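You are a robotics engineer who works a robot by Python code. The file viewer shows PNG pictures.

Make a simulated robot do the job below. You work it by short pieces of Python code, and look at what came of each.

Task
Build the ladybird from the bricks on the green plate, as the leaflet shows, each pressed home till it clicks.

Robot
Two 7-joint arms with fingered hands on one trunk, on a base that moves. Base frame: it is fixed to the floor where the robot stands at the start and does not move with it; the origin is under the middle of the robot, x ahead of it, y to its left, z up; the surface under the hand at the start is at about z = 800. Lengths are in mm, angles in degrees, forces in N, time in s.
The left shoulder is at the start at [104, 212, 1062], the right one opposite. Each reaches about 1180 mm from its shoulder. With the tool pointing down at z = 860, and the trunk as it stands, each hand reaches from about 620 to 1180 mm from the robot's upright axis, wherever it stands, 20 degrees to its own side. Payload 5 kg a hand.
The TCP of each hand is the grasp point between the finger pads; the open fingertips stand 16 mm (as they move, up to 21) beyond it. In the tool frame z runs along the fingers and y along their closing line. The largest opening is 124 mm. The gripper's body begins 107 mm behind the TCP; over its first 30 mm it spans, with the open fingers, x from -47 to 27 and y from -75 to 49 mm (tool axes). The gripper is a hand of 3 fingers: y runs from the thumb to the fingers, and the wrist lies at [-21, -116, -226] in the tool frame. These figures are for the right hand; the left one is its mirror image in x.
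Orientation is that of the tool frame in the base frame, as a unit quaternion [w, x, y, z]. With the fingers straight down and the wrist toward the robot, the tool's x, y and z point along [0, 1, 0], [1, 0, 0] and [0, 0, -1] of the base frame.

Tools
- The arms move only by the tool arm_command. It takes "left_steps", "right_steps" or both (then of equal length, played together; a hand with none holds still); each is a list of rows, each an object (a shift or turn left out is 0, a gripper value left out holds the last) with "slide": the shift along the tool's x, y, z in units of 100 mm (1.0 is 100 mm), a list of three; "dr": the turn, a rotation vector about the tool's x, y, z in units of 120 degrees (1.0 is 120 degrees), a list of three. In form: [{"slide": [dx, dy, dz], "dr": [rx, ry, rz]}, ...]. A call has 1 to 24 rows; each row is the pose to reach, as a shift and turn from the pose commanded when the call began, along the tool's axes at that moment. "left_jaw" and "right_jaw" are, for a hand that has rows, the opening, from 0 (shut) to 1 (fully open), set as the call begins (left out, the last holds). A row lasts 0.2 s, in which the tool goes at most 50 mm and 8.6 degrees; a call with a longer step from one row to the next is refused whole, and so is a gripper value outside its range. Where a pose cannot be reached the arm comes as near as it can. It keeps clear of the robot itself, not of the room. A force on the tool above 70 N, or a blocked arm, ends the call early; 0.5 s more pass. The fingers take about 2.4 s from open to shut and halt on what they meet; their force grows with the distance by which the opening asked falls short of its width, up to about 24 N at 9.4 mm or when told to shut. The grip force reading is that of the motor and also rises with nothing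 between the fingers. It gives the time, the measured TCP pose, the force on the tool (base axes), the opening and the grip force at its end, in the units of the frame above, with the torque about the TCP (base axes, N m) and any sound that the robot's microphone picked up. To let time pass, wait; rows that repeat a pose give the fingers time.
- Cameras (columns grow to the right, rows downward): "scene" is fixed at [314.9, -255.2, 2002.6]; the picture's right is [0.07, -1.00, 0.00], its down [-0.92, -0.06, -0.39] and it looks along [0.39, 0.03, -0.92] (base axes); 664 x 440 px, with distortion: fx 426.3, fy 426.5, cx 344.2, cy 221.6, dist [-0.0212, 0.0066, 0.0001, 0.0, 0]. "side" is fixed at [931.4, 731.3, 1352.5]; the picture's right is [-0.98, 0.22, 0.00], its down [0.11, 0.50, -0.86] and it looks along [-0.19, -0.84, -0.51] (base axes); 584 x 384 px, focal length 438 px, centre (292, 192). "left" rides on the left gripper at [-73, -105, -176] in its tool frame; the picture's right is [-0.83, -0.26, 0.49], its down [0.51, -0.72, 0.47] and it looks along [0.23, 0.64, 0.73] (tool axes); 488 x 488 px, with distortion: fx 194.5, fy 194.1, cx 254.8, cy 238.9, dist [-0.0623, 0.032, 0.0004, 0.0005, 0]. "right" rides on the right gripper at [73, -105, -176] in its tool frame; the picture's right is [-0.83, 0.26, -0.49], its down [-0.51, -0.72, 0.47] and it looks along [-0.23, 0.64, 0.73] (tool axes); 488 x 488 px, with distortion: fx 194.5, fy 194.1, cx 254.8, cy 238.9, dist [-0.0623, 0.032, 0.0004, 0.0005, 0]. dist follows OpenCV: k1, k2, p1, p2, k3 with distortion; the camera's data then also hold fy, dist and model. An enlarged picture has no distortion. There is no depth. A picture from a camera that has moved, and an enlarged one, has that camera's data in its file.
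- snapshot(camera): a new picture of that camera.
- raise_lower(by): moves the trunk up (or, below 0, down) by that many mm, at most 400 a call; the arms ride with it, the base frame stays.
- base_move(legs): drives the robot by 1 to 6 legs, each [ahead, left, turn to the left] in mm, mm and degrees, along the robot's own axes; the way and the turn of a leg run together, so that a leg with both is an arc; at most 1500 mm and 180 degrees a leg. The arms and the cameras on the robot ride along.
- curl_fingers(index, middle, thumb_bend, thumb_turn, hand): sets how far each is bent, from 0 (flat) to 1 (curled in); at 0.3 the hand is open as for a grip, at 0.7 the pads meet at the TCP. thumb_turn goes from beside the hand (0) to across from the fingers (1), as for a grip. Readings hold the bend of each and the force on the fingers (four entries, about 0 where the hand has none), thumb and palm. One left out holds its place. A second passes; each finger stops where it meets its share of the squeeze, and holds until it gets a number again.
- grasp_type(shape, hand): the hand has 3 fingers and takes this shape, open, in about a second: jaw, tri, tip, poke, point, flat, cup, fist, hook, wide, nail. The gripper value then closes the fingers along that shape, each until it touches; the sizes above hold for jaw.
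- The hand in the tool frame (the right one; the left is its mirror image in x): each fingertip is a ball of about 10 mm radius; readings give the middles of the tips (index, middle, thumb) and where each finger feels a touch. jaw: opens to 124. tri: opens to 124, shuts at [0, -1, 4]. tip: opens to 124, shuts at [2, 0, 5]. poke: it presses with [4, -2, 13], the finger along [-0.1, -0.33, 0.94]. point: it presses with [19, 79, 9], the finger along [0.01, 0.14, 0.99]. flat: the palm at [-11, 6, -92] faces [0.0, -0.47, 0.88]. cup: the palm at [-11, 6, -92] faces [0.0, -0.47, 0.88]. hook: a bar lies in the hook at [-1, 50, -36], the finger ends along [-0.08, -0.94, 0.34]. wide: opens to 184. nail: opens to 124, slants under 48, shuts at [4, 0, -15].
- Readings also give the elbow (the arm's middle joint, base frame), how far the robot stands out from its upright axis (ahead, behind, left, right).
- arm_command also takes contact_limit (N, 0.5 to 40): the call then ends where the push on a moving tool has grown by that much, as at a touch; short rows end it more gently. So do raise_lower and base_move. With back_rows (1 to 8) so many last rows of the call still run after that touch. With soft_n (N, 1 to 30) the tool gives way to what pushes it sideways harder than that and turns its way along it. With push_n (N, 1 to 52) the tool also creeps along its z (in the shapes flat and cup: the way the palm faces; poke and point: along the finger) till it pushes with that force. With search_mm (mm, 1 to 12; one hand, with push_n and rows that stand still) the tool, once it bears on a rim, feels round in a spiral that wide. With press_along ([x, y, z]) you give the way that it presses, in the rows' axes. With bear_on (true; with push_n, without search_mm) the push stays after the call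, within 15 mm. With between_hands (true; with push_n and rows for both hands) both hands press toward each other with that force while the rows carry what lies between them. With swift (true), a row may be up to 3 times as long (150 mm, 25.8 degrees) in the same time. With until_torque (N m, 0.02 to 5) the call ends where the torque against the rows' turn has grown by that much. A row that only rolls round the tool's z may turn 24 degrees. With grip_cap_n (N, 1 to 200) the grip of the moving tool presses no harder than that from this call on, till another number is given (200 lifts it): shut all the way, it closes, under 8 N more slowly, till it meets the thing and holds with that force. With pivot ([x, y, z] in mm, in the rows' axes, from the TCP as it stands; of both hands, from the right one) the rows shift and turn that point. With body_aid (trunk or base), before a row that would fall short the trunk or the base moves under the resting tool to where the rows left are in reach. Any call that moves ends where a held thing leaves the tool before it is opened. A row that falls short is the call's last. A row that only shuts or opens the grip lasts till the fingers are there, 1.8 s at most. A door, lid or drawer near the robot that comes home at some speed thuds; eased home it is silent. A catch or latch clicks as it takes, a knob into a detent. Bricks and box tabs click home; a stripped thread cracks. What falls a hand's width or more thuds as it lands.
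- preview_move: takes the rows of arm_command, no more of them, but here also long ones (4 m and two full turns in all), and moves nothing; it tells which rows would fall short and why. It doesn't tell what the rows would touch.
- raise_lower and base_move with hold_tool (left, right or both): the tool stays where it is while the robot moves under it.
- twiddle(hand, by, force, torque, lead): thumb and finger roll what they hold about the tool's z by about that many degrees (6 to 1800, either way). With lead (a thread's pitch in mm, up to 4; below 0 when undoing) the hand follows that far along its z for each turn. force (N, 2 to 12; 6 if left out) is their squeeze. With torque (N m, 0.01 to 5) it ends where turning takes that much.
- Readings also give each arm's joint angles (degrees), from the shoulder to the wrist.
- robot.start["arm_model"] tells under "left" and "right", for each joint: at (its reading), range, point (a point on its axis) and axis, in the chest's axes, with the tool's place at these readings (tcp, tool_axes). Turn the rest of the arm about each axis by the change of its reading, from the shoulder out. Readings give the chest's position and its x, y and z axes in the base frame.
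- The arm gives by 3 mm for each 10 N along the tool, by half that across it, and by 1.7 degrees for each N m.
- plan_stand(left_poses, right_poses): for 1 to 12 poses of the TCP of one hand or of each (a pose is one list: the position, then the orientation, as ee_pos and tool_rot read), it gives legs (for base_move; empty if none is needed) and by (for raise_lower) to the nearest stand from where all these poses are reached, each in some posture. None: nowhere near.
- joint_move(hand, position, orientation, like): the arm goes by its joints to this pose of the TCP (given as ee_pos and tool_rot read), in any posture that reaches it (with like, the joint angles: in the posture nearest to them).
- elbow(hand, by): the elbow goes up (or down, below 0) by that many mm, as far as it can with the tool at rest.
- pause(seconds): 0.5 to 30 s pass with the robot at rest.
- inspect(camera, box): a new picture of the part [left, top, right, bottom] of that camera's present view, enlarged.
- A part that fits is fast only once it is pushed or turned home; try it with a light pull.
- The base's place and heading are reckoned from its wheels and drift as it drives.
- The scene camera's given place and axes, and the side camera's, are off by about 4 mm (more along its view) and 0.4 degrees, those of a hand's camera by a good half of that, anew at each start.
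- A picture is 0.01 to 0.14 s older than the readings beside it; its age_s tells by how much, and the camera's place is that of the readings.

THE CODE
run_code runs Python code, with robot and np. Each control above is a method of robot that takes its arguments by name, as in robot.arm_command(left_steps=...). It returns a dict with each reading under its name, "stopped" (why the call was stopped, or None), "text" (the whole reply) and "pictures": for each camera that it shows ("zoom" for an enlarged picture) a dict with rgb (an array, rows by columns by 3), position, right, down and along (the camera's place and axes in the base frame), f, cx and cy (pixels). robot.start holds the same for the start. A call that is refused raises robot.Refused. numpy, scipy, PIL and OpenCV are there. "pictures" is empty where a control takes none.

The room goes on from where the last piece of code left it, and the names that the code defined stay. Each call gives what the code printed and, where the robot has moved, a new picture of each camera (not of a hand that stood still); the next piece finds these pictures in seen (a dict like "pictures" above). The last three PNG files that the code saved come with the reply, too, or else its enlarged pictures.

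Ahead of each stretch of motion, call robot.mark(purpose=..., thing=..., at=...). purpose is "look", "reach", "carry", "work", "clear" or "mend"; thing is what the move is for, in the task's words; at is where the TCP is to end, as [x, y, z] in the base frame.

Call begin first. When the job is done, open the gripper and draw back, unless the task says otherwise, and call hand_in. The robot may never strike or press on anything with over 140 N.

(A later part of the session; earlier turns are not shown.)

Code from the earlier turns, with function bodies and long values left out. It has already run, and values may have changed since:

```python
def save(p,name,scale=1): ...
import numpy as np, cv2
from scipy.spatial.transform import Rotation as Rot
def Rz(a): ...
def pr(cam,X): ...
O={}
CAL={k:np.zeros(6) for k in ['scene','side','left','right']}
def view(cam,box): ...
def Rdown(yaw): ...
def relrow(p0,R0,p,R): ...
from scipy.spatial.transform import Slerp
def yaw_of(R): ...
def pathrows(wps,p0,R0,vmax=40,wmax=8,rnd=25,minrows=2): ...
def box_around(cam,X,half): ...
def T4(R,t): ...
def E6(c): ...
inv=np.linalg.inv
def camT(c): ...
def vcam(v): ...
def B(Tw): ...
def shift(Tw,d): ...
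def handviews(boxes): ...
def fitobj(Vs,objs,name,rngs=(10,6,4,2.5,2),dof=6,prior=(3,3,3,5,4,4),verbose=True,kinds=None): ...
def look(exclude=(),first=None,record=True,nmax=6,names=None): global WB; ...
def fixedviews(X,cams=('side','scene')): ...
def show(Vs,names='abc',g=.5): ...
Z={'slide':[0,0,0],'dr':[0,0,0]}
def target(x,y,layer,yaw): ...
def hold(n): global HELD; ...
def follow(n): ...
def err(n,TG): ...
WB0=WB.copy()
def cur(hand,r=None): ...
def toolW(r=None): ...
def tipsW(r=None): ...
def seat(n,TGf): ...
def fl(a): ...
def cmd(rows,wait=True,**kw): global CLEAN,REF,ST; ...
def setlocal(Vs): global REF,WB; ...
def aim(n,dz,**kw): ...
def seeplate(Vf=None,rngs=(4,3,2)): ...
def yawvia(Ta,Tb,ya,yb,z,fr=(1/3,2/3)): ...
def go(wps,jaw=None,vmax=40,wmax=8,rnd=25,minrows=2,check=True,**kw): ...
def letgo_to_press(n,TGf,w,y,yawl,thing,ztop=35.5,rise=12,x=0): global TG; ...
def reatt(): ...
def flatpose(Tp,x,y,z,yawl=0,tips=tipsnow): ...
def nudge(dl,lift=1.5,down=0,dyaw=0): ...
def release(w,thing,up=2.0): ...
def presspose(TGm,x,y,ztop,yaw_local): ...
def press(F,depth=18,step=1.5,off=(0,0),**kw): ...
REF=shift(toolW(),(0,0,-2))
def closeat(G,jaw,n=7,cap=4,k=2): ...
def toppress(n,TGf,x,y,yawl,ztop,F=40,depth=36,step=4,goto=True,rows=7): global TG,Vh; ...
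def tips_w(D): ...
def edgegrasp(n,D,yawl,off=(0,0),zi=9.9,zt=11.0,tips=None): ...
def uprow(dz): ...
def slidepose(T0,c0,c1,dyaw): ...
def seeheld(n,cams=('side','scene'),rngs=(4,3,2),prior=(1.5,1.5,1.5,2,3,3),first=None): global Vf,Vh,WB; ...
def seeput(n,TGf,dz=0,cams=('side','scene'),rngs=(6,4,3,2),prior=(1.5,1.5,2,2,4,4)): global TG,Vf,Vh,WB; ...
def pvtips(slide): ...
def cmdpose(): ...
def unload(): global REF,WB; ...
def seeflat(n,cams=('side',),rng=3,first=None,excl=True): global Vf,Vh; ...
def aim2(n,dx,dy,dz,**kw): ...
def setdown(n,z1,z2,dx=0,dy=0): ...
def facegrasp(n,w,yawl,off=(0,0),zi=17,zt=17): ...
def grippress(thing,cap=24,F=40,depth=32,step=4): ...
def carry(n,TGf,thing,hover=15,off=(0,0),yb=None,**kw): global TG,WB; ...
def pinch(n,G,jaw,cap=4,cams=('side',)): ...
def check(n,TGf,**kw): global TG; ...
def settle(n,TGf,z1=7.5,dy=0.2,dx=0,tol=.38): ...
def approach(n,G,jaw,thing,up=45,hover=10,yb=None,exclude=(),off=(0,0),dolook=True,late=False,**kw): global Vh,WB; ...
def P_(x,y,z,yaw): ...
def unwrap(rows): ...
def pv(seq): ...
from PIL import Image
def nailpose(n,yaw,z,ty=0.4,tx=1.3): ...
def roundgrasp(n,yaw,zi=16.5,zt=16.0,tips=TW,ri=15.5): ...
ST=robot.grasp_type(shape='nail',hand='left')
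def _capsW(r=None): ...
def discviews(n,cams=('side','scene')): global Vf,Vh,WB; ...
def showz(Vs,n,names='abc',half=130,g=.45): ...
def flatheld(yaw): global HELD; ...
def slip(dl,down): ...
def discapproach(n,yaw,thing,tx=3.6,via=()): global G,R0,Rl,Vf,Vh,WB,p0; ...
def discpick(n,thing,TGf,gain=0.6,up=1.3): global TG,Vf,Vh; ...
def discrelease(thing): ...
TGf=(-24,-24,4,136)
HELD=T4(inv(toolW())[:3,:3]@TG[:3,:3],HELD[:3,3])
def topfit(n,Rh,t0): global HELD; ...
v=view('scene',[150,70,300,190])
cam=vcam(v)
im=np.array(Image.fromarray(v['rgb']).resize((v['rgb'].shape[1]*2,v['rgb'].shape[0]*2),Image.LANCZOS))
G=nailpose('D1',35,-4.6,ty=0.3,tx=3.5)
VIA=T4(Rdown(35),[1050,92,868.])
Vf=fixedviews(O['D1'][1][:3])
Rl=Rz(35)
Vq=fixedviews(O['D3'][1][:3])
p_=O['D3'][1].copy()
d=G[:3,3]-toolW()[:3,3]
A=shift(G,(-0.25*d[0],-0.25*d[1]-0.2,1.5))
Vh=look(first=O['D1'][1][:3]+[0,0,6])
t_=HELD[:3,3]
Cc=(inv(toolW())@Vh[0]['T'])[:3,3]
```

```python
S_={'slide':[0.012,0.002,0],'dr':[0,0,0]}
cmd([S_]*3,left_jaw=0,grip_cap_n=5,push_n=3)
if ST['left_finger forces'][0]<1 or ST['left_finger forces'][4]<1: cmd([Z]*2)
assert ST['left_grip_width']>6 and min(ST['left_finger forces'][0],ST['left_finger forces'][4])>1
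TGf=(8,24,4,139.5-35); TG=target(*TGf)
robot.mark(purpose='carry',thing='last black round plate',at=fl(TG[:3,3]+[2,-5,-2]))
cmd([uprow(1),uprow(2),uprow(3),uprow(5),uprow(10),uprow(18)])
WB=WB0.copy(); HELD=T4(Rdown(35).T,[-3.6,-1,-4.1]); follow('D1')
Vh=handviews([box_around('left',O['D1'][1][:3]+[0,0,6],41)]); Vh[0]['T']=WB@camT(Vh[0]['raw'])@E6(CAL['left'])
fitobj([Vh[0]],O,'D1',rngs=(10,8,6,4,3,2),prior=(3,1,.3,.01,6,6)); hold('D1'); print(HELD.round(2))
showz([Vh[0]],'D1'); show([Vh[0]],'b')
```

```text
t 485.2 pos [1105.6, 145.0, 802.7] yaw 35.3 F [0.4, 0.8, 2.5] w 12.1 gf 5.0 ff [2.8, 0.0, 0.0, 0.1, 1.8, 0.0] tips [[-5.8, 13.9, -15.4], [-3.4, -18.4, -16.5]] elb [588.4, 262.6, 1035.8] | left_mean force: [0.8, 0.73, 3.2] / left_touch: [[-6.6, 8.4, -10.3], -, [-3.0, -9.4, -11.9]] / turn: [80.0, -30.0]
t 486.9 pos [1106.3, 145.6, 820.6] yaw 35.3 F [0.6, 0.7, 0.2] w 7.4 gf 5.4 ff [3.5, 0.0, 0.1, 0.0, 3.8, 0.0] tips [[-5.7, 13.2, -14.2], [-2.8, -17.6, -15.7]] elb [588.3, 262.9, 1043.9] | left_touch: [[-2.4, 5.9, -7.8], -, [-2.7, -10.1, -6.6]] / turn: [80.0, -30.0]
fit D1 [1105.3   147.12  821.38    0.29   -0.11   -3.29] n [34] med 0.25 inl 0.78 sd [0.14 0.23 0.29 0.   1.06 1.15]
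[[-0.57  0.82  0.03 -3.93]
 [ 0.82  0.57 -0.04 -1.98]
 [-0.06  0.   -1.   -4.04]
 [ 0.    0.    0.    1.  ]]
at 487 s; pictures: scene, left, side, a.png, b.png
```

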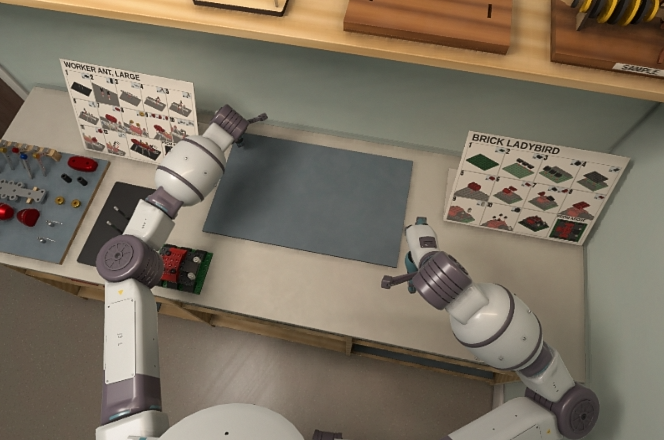

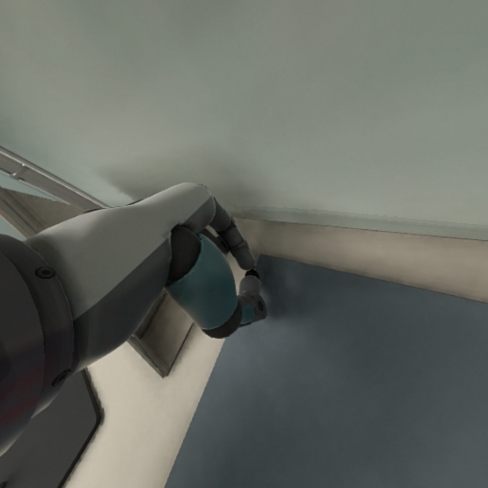

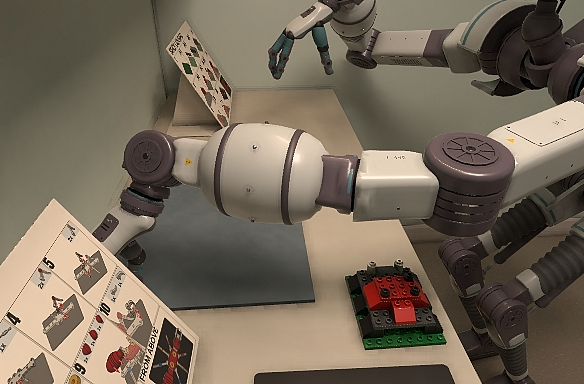

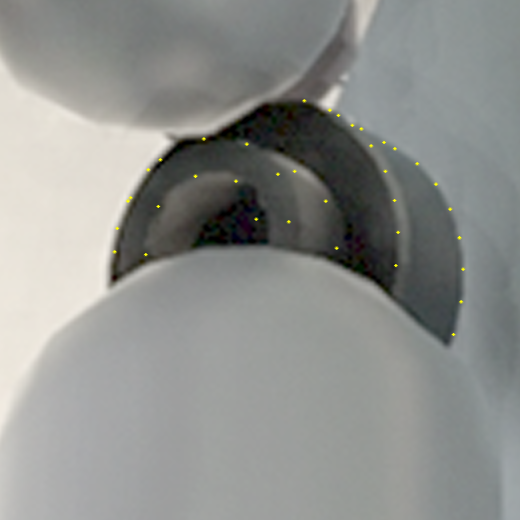

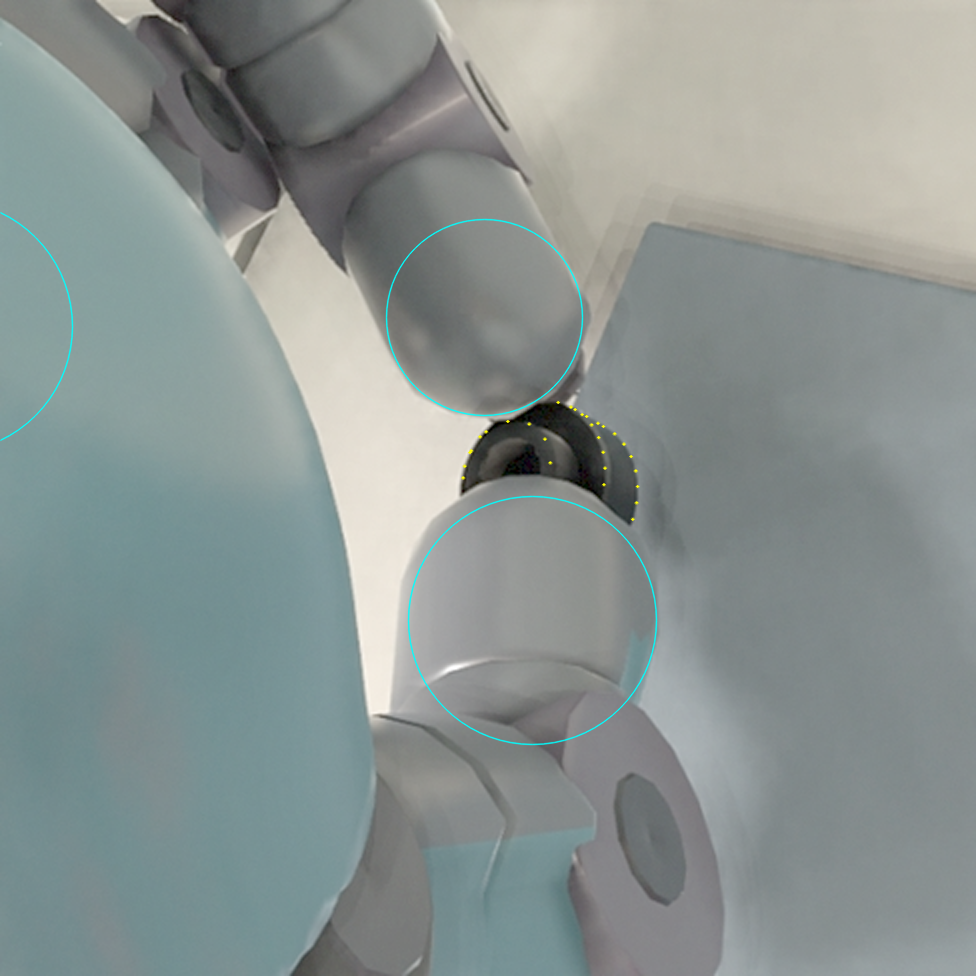

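```python
RH1=HELD[:3,:3].copy(); HELD[:3,3]=[-3.6,-1.5,-3.2]
Rm=Slerp([0,1],Rot.from_matrix([Rdown(35).T,RH1]))([0.6]).as_matrix()[0]
Gp=TG@inv(T4(Rm,HELD[:3,3])); print(yaw_of(Gp[:3,:3]))
unload(); WB=WB0.copy()
go([B(shift(REF,(0,0,22))),B(VIA),B(shift(Gp,(0,0,36))),B(shift(Gp,(0,0,13)))],vmax=36)
seeplate(); TG=target(*TGf); WB=WB0.copy(); follow('D1')
Vh=look(exclude=['D1'],first=tipsW()[[0,2]].mean(0)); follow('D1')
Vf=fixedviews(O['D1'][1][:3])
e=topfit('D1',RH1,[-3.6,-1.5,-3.2])
showz([Vh[0]]+Vf,'D1'); show([Vh[0]]+Vf[:1],'bc')
```

```text
41.95921288811341
cmdpose res 0.3 vs reading [-0.7 -1.6  2.1] [-0.13  0.33 -0.1 ]
t 490.6 pos [674.3, 237.7, 867.3] yaw 42.0 F [-0.1, 0.9, -0.7] w 7.4 gf 5.5 ff [3.5, 0.1, 0.0, 0.1, 3.6, 0.0] tips [[-5.7, 13.2, -14.2], [-3.2, -15.7, -15.8]] elb [337.2, 547.0, 1064.2] | left_touch: [[-3.6, 6.5, -7.1], -, [-2.9, -9.7, -6.0]] / turn: [260.0, -70.0]
fit green [652.09 249.03 799.77 -97.55   0.     0.  ] n [321, 542] med 0.19 inl 0.91 sd [0.02 0.03 0.02]
locate n 3246 med 0.39 inl 0.72 [-0.    0.01  0.02  0.16  0.84 -0.5 ]
fit D1 [674.02 237.74 869.     6.88   0.04  -1.3 ] n [21] med 0.54 inl 0.63 sd [0.09 0.13 0.05 0.   0.05 0.05]
[-0.83 -0.1  11.63 -0.07 -0.12 -1.29] [-3.93 -1.47 -3.21]
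3.2 [1.04 5.55 3.2 ]
4.05 [0.85 4.98 4.05]
at 491 s; pictures: scene, left, side, a.png, b.png, c.png
```

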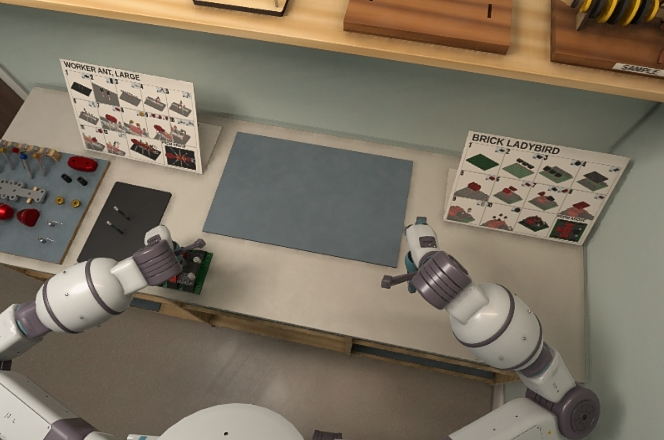

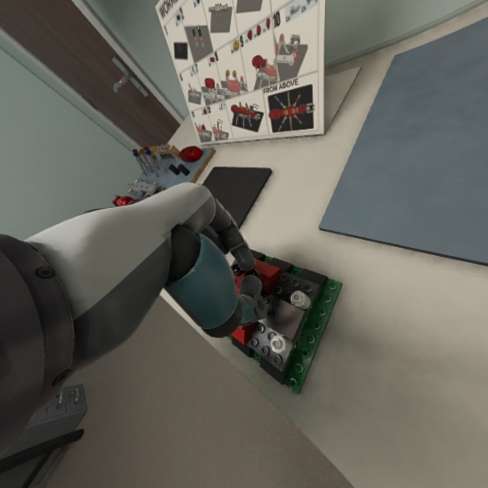

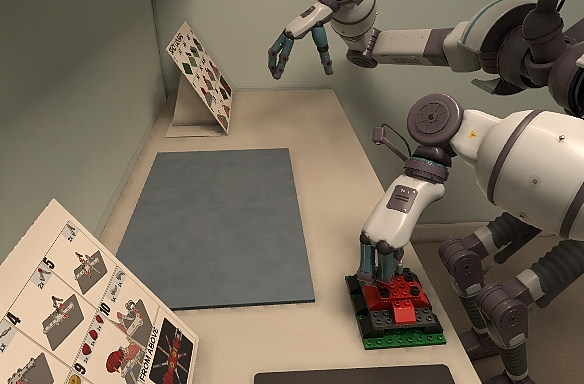

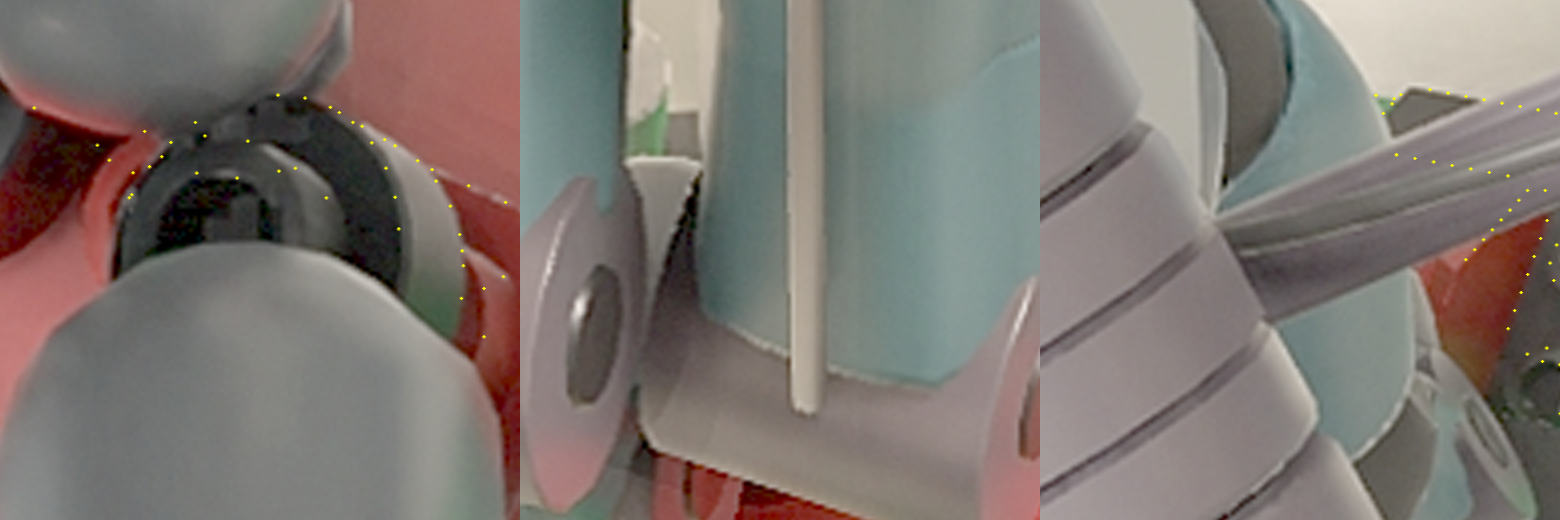

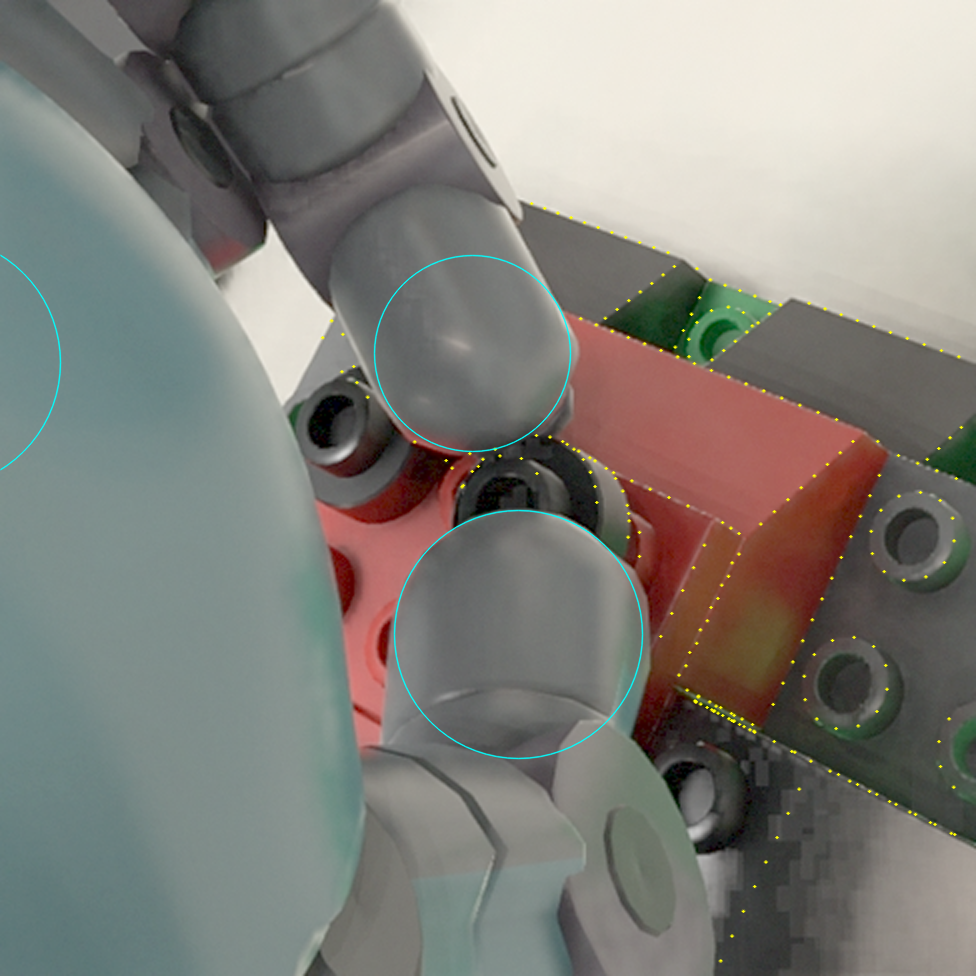

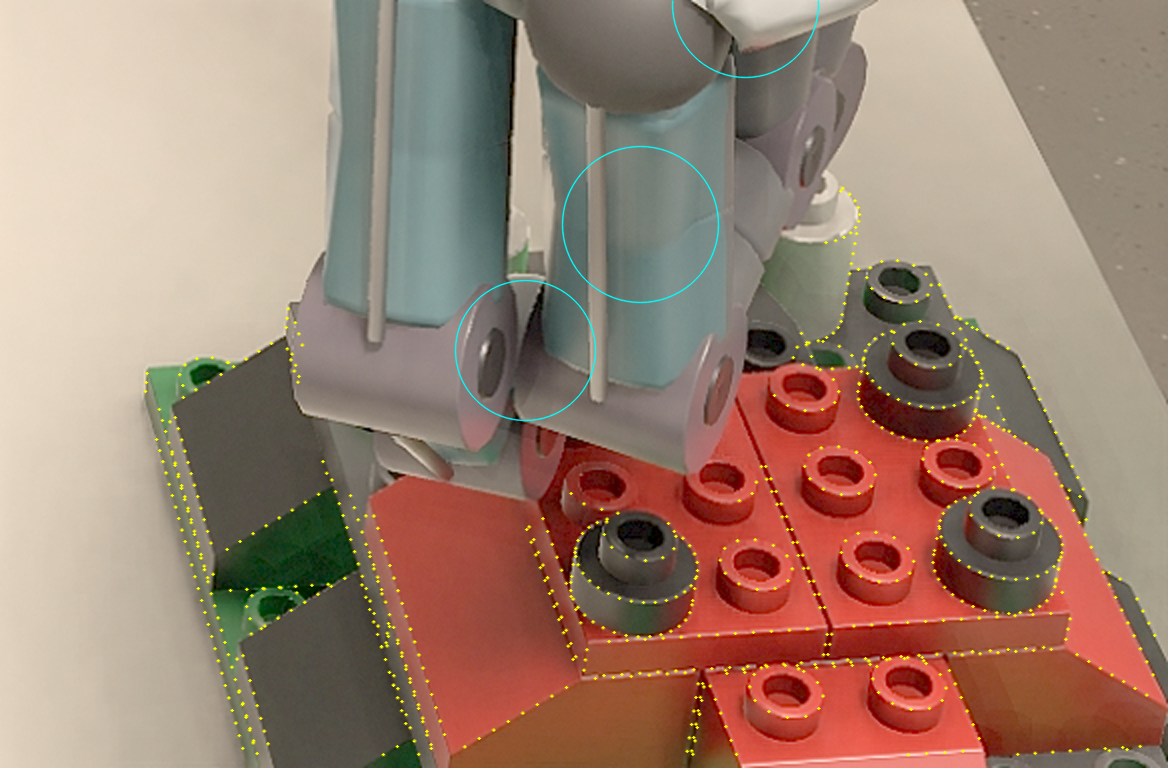

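```python
def rayfit(n,Rh,t0,kinds=None):
    global HELD
    HELD=T4(Rh,t0); follow(n)
    fitobj([Vh[0]],O,n,rngs=(4,3,2),prior=(1,1,.05,.01,.3,.3),kinds=kinds); hold(n); e=err(n,TG); print('ERR',e,HELD[:3,3])
    C=(Vh[0]['T'][:3,3]-TG[:3,3])@TG[:3,:3]; ray_=(C-e[:3])/(C-e[:3])[2]
    if e[2]<6:
        for z_ in (0,3.2,4.05): print(z_,(e[:3]+ray_*(z_-e[2])).round(2))
    return e
def relook(n):
    global TG,WB,Vh
    seeplate(); TG=target(*TGf); WB=WB0.copy(); follow(n); Vh=look(exclude=[n],first=tipsW()[[0,2]].mean(0))
e=rayfit('D1',RH1,[-3.9,-1.6,-3.4])
t1=HELD[:3,3].copy()
HELD=T4(inv(toolW())[:3,:3]@TG[:3,:3],t1)
setdown('D1',7.5,2.2,dx=0,dy=0)
relook('D1'); e=rayfit('D1',RH1,t1)
showz([Vh[0]],'D1')
```

```text
fit D1 [674.02 237.56 869.2    6.88   0.06  -1.3 ] n [30] med 0.37 inl 0.64 sd [0.08 0.1  0.05 0.   0.29 0.29]
ERR [-0.86 -0.29 11.83 -0.07 -0.1  -1.3 ] [-4.06 -1.61 -3.4 ]
t 491.7 pos [675.9, 236.3, 858.6] yaw 42.0 F [0.1, 1.0, 0.9] w 7.4 gf 4.9 ff [4.3, 0.0, 0.0, 0.1, 4.3, 0.0] tips [[-5.7, 13.2, -14.2], [-3.2, -15.7, -15.8]] elb [336.0, 544.7, 1061.2] | left_touch: [[-3.7, 6.3, -5.4], -, [-2.7, -9.9, -5.5]] / turn: [260.0, -70.0]
fit green [652.32 249.03 799.77 -97.54   0.     0.  ] n [320, 488] med 0.20 inl 0.91 sd [0.02 0.03 0.02]
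locate n 2465 med 0.39 inl 0.73 [-0.05 -0.02  0.08  1.21  0.9  -0.13]
fit D1 [674.95 237.42 860.76   6.88   0.09  -1.32] n [32] med 0.19 inl 0.74 sd [0.07 0.1  0.05 0.   0.29 0.29]
ERR [-0.18 -0.51  3.39 -0.08 -0.07 -1.32] [-4.05 -1.63 -3.4 ]
0 [0.57 1.76 0.  ]
3.2 [-0.14 -0.38  3.2 ]
4.05 [-0.33 -0.95  4.05]
at 492 s; pictures: scene, left, side, a.png
```

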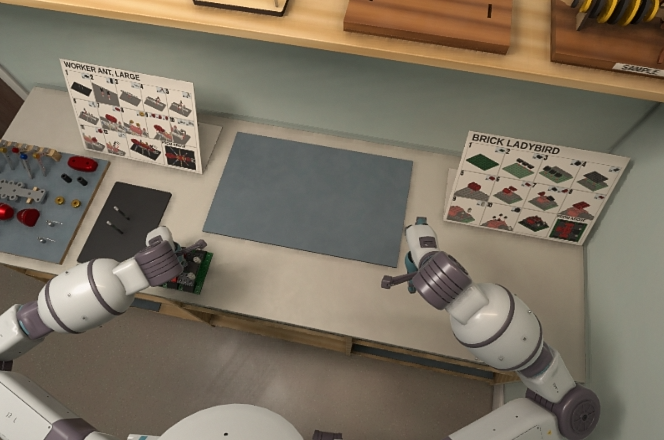

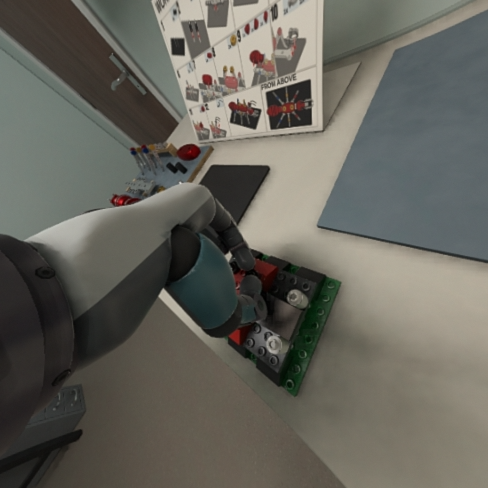

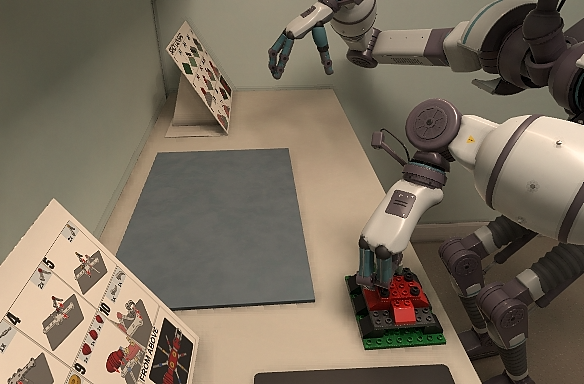

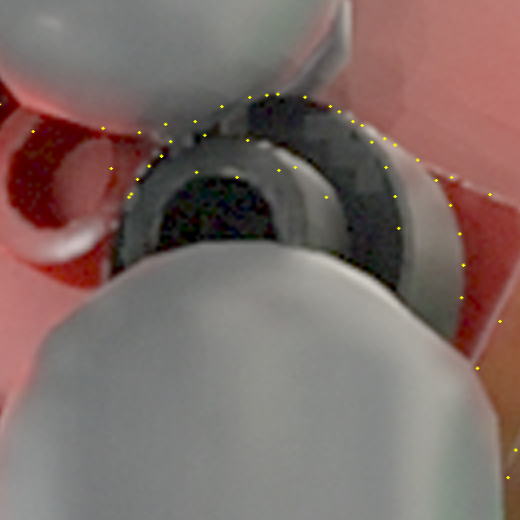

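```python
Tb=toolW().copy()
slip([0.1,0.45],0.7)
relook('D1'); print('tool moved',(toolW()[:3,3]-Tb[:3,3])@TG[:3,:3]); e=rayfit('D1',RH1,t1)
showz([Vh[0]],'D1')
```

```text
t 492.2 pos [676.4, 237.1, 857.8] yaw 42.0 F [-1.1, -0.1, 1.6] w 7.4 gf 4.9 ff [3.9, 0.1, 0.0, 0.0, 5.2, 0.0] tips [[-5.7, 13.2, -14.2], [-2.7, -16.9, -15.4]] elb [339.7, 545.0, 1059.8] | left_touch: [[-2.4, 5.8, -7.0], -, [-2.9, -10.4, -5.5]] / turn: [260.0, -70.0]
fit green [652.79 249.06 799.77 -97.51   0.     0.  ] n [299, 526] med 0.20 inl 0.89 sd [0.02 0.03 0.02]
locate n 2476 med 0.38 inl 0.73 [-0.    0.01  0.02  0.73  0.42 -0.92]
tool moved [ 0.59 -0.06 -0.05]
fit D1 [675.41 237.35 860.71   6.89   0.12  -1.29] n [37] med 0.22 inl 0.72 sd [0.07 0.1  0.05 0.   0.29 0.29]
ERR [-0.2  -0.62  3.34 -0.1  -0.04 -1.3 ] [-4.03 -1.78 -3.4 ]
0 [0.54 1.62 0.  ]
3.2 [-0.17 -0.52  3.2 ]
4.05 [-0.36 -1.09  4.05]
at 492 s; pictures: scene, side, a.png
```

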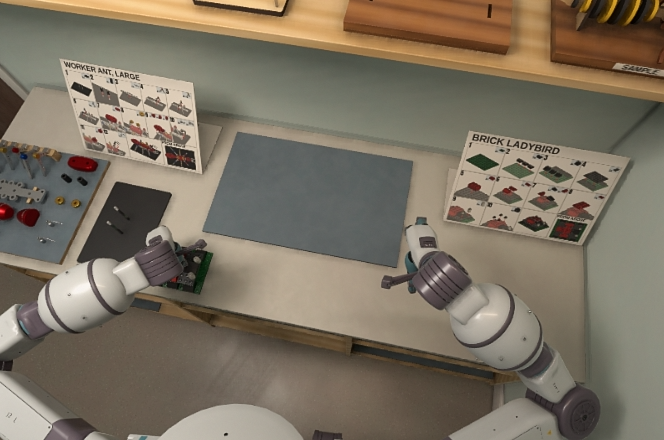

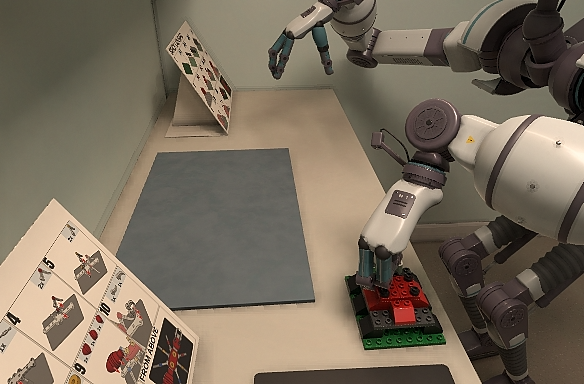

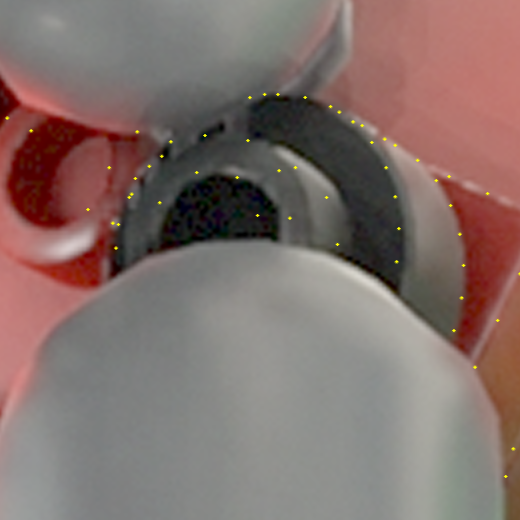

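```python
print(TGf, cur('left')[0], ST['left_grip_width'])
robot.mark(purpose='work',thing='last black round plate',at=fl(cur('left')[0]+[0,0,-3.2]))
r=press(13,depth=15,step=1.5,off=(-0.1,0),left_jaw=0,grip_cap_n=9)
print(r['text'][:900])
relook('D1'); rayfit('D1',RH1,t1)
```

```text
(8, 24, 4, 104.5) [676.5  237.79 856.95] 7.4
t 494.5 pos [678.0, 236.6, 854.7] yaw 41.9 F [1.6, 0.1, 2.8] w 7.2 gf 9.1 ff [9.9, 0.1, 0.0, 0.0, 10.2, 0.0] tips [[-5.7, 13.2, -14.2], [-2.0, -16.3, -16.1]] elb [339.1, 543.3, 1059.8] STOPPED:stopped in row 9 (left hand): force | left_touch: [[-3.0, 6.2, -6.6], -, [-3.1, -9.0, -8.3]] / turn: [260.0, -70.0] / heard: click
t: 494.5
left_ee_pos: [678.0, 236.6, 854.7]
left_tool_rot: [-0.014, 0.408, 0.913, -0.008]
left_contact_force: [1.6, 0.1, 2.8]
left_moment: [-0.01, 0.03, 0.05]
left_grip_width: 7.2
left_grasp_force: 9.1
left_shape: nail
left_bend: [0.74, 1.0, 0.5, 1.0]
left_finger forces: [9.9, 0.1, 0.0, 0.0, 10.2, 0.0]
left_fingertips: [[-5.7, 13.2, -14.2], [11.6, -2.8, -71.6], [-2.0, -16.3, -16.1]]
left_touch: [[-3.0, 6.2, -6.6], -, [-3.1, -9.0, -8.3]]
left_joint angles: [117.3, 69.0, -80.1, 130.1, 53.7, -100.8, 98.0]
left_elbow: [339.1, 543.3, 1059.8]
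right_ee_pos: [648.6, -406.0, 1019.8]
right_tool_rot: [0.0, 0.708, 0.706, 0.0]
right_contact_force: [0.6, 0.3, -1.0]
right_moment: [0.0, 0.02, -0.01]
right_grip_width: 123.7
right_grasp_force: 0.0
right_shape: jaw
right_bend: [0.3, 0.3, 0.3, 0.97]
right_finger forces: [0.0, 0.0, 0.0, 0.1, 0.1, 0.0]
right_fingertips: [[8.6, 70.7, 3.7], [-16.0, 71.8, 5.2], 
fit green [653.29 248.78 799.77 -97.5    0.     0.  ] n [325, 533] med 0.19 inl 0.90 sd [0.02 0.03 0.02]
locate n 2458 med 0.38 inl 0.74 [-0.1  -0.08 -0.01  1.39  1.56 -0.72]
fit D1 [676.18 237.86 857.04   6.89   0.01  -1.29] n [34] med 0.30 inl 0.75 sd [0.07 0.11 0.05 0.   0.29 0.29]
ERR [ 0.15  0.13 -0.33 -0.12 -0.15 -1.28] [-3.59 -1.13 -3.41]
0 [ 0.08 -0.09  0.  ]
3.2 [-0.64 -2.24  3.2 ]
4.05 [-0.83 -2.81  4.05]
at 495 s; pictures: scene, left, side, 3632_zoom.png, 3633_zoom.png, 3634_zoom.png
```

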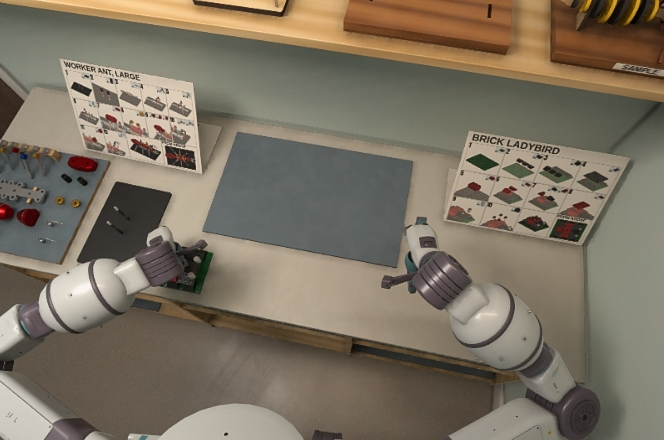

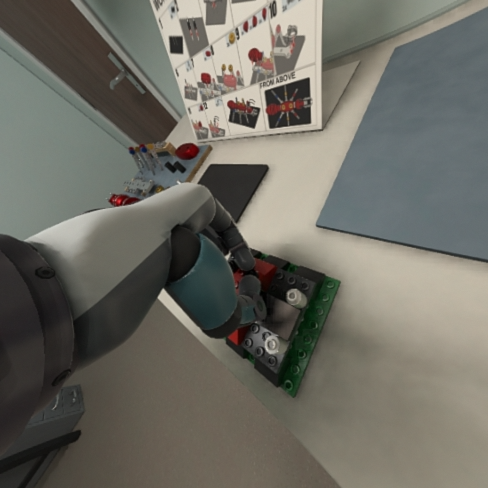

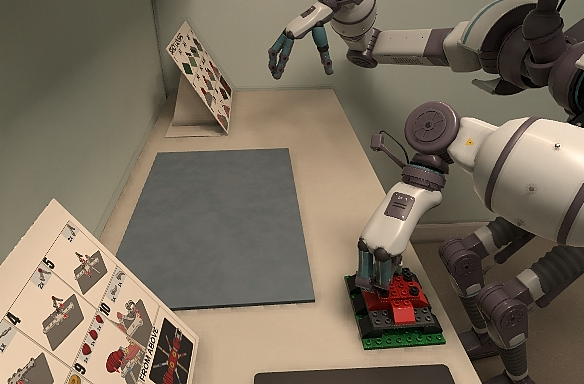

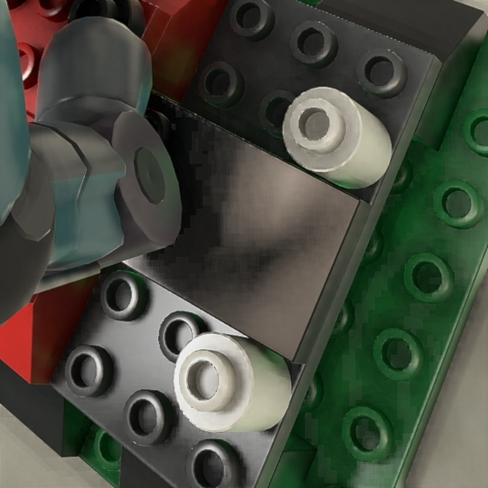

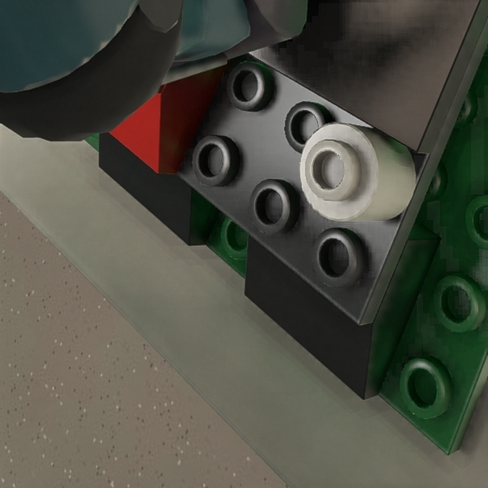

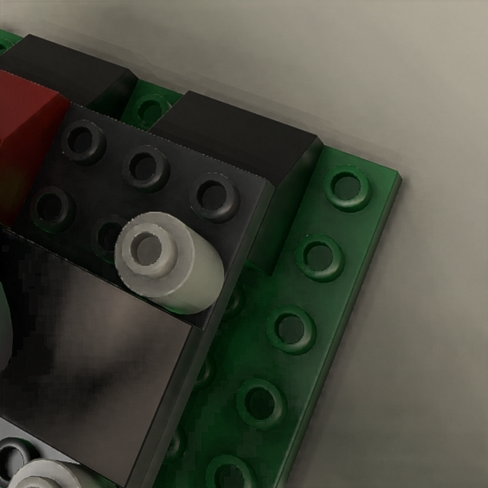

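```python
seat('D1',TGf)
discrelease('last black round plate')
print(REF.round(1))
A=REF.copy()
P1_=shift(A,(0,0,35)); P2_=shift(A,(-10,40,110)); P3_=shift(A,(-40,150,170))
p0,R0=B(REF); poses=pathrows([B(P1_),B(P2_),B(P3_)],p0,R0,40,8,25,2)
print(robot.preview_move(left_steps=[relrow(p0,R0,p,R) for p,R in poses])['text'][:400], len(poses))
print(B(P3_)[0])
```

```text
cmdpose res 0.4 vs reading [-2.3  0.1 -1.8] [0.17 0.12 0.15]
t 496.2 pos [676.5, 238.2, 853.7] yaw 42.0 F [0.1, 0.9, 0.5] w 18.3 gf 0.0 ff [0.0, 0.1, 0.0, 0.0, 0.0, 0.0] tips [[-5.2, 19.7, -13.9], [-1.4, -19.6, -16.3]] elb [339.1, 543.3, 1059.8] | turn: [260.0, -70.0]
[[ -0.7   0.7  -0.  673.8]
 [  0.7   0.7  -0.  243. ]
 [  0.   -0.   -1.  854.1]
 [  0.    0.    0.    1. ]]
every row is in reach
left fingertips at the last pose, as now bent (base frame): [[654.0, 397.0, 1038.0], [626.0, 394.0, 1086.0], [623.0, 373.0, 1042.0]] 8
[ 637.62  389.81 1024.5 ]
at 496 s; pictures: scene, left, side
```

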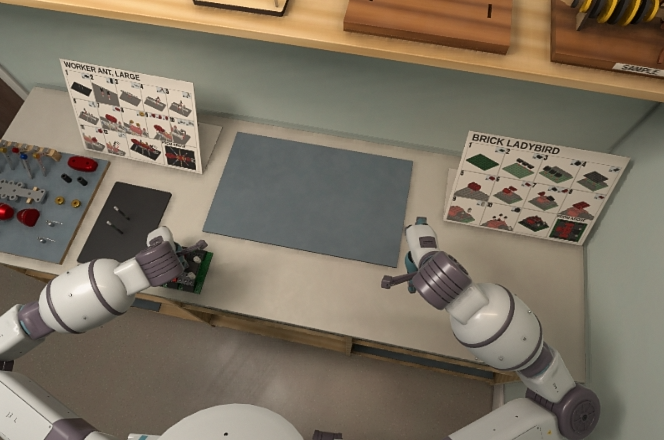

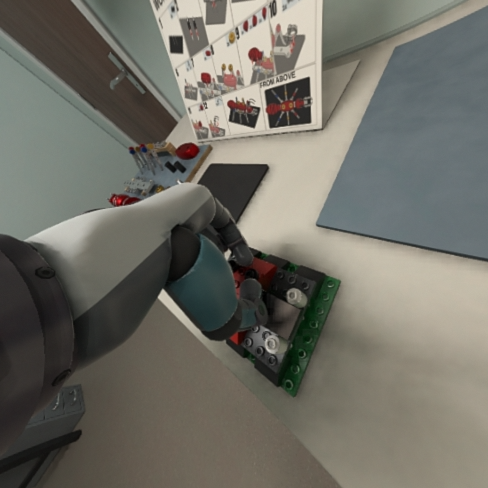

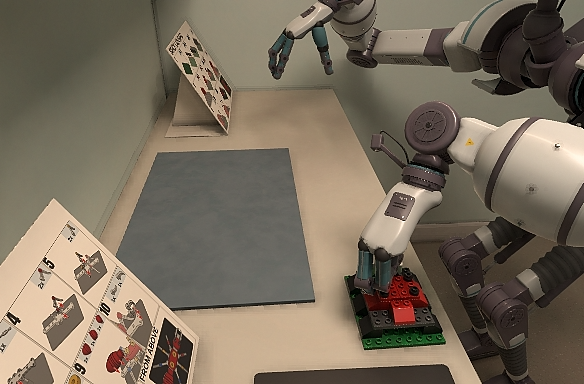

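```python
P3_=shift(A,(-25,125,150))
robot.mark(purpose='clear',thing='ladybird',at=fl(B(P3_)[0]))
cmd([uprow(8),uprow(22),uprow(42)],wait=False)
r=go([B(shift(A,(-5,25,100))),B(P3_)],jaw=1,vmax=35)
print(r['stopped'])
```

```text
t 497.3 pos [676.4, 237.2, 897.6] yaw 42.0 F [0.0, -0.3, 1.1] w 18.3 gf 0.2 ff [0.1, 0.0, 0.0, 0.0, 0.0, 0.1] tips [[-5.5, 20.5, -13.7], [-1.4, -19.6, -16.3]] elb [340.8, 545.3, 1069.0] | turn: [260.0, -80.0]
t 499.1 pos [650.6, 365.2, 1006.8] yaw 42.0 F [0.3, 0.1, -0.1] w 113.1 gf 0.0 ff [0.0, 0.0, 0.1, 0.0, 0.0, 0.0] tips [[-0.2, 67.7, 3.8], [-0.4, -69.8, 3.0]] elb [239.7, 579.3, 1099.0] | turn: [200.0, -20.0]
None
at 501 s; pictures: scene, left, side
```

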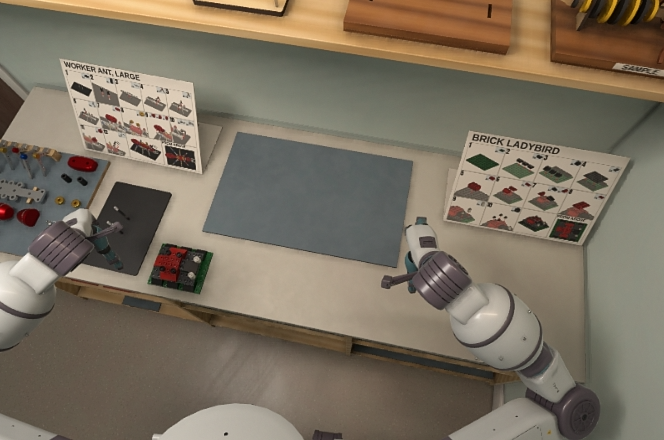

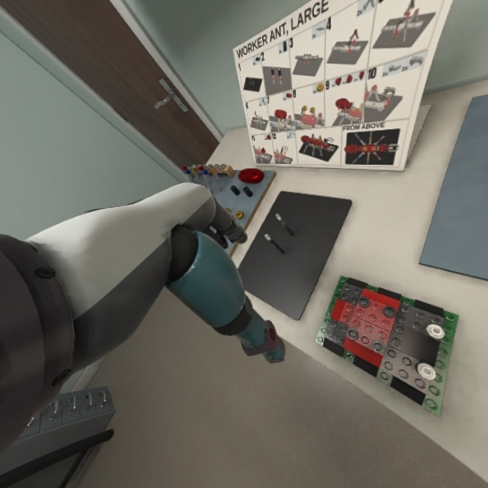

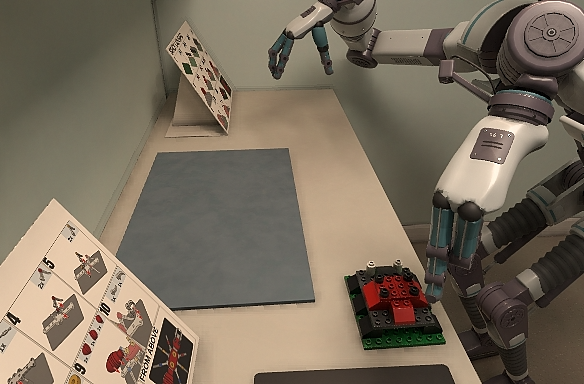

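```python
from PIL import Image
def zz(cam,box): return robot.inspect(camera=cam,box=box)['pictures']['zoom']['rgb']
a=zz('left',[310,265,465,420]); b=zz('side',[330,250,460,356]); c=zz('scene',[135,235,225,300])
l1=zz('scene',[440,125,640,255]); l2=zz('scene',[510,200,600,250]); l3=zz('scene',[440,190,530,240])
def row(ims,h=600):
    ims=[np.array(Image.fromarray(i).resize((int(i.shape[1]*h/i.shape[0]),h),Image.LANCZOS)) for i in ims]; return np.hstack(ims)
Image.fromarray(row([a,b])).save('f1.png'); Image.fromarray(row([c,l2],500)).save('f2.png'); Image.fromarray(row([l1,l3],520)).save('f3.png')
```

```text
at 503 s; pictures: f1.png, f2.png, f3.png
```

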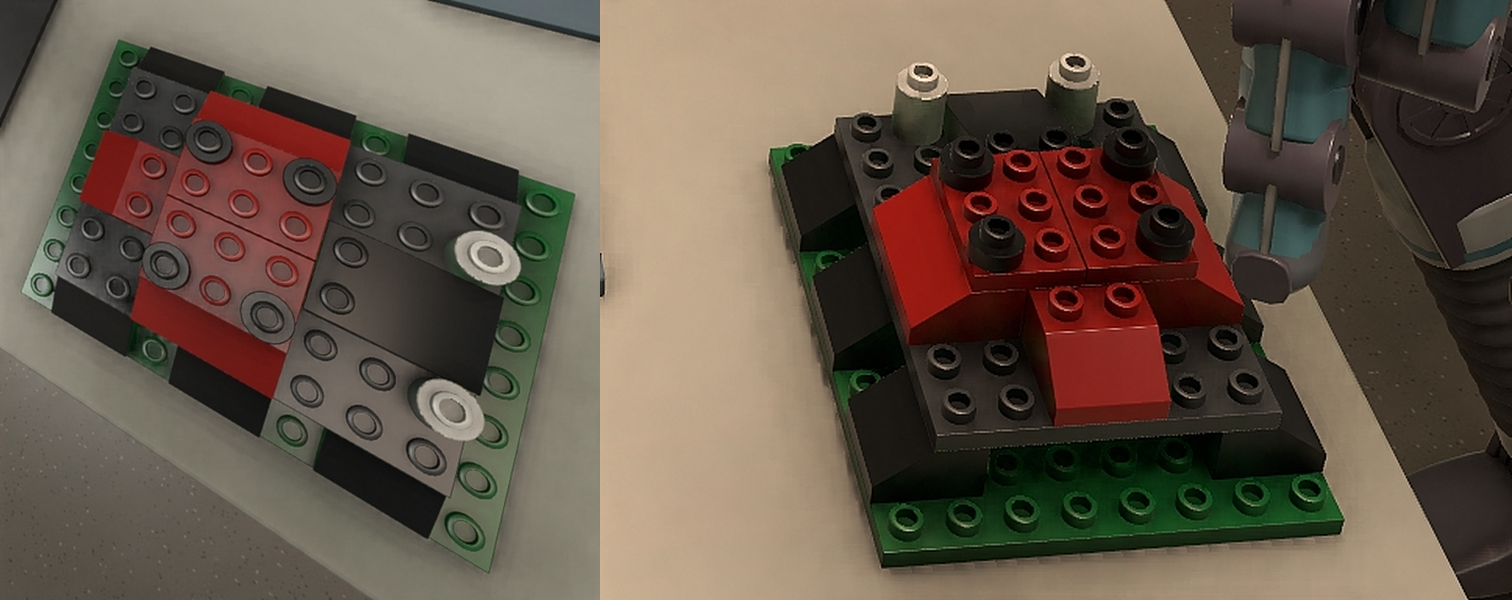

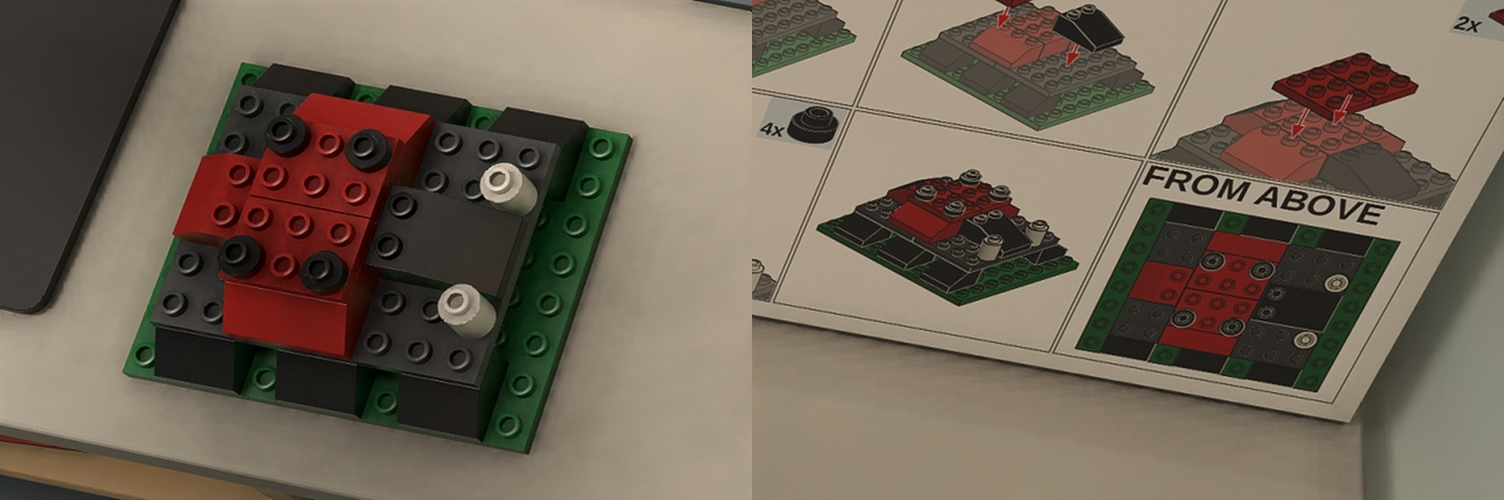

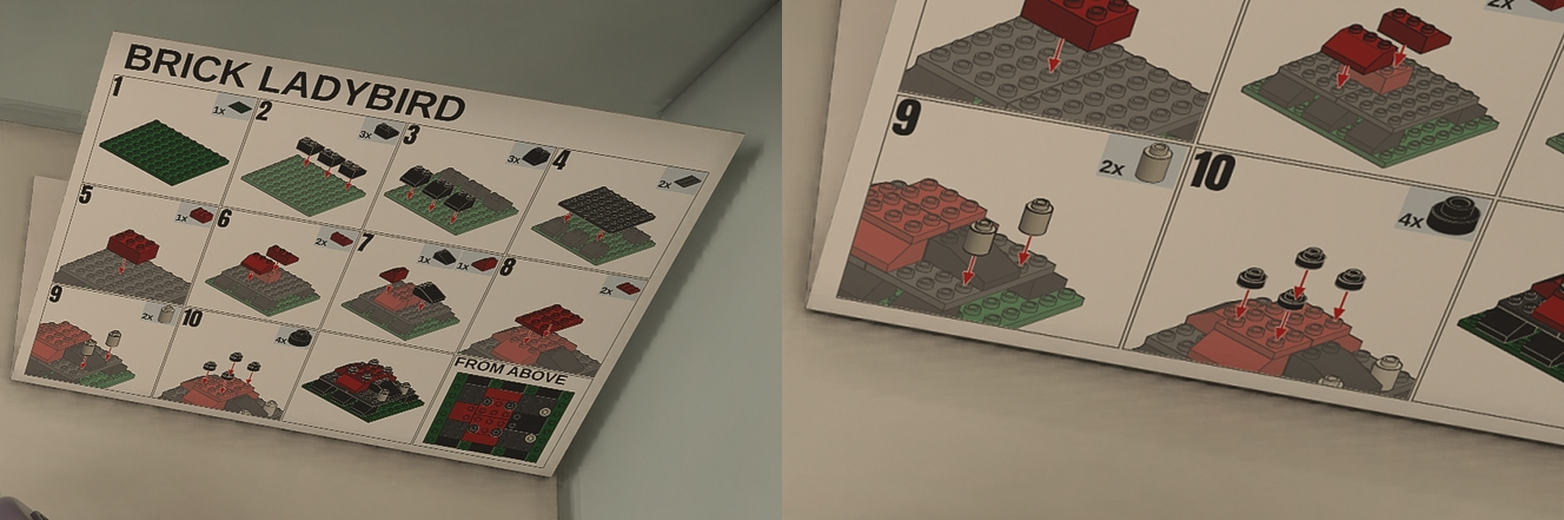

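```python
a=zz('side',[360,255,435,315]); b=zz('side',[340,290,450,355])
Image.fromarray(row([a,b],640)).save('f1.png')
print(robot.snapshot(camera='scene').get('left_grip_width'))
```

```text
None
at 506 s; pictures: f1.png
```

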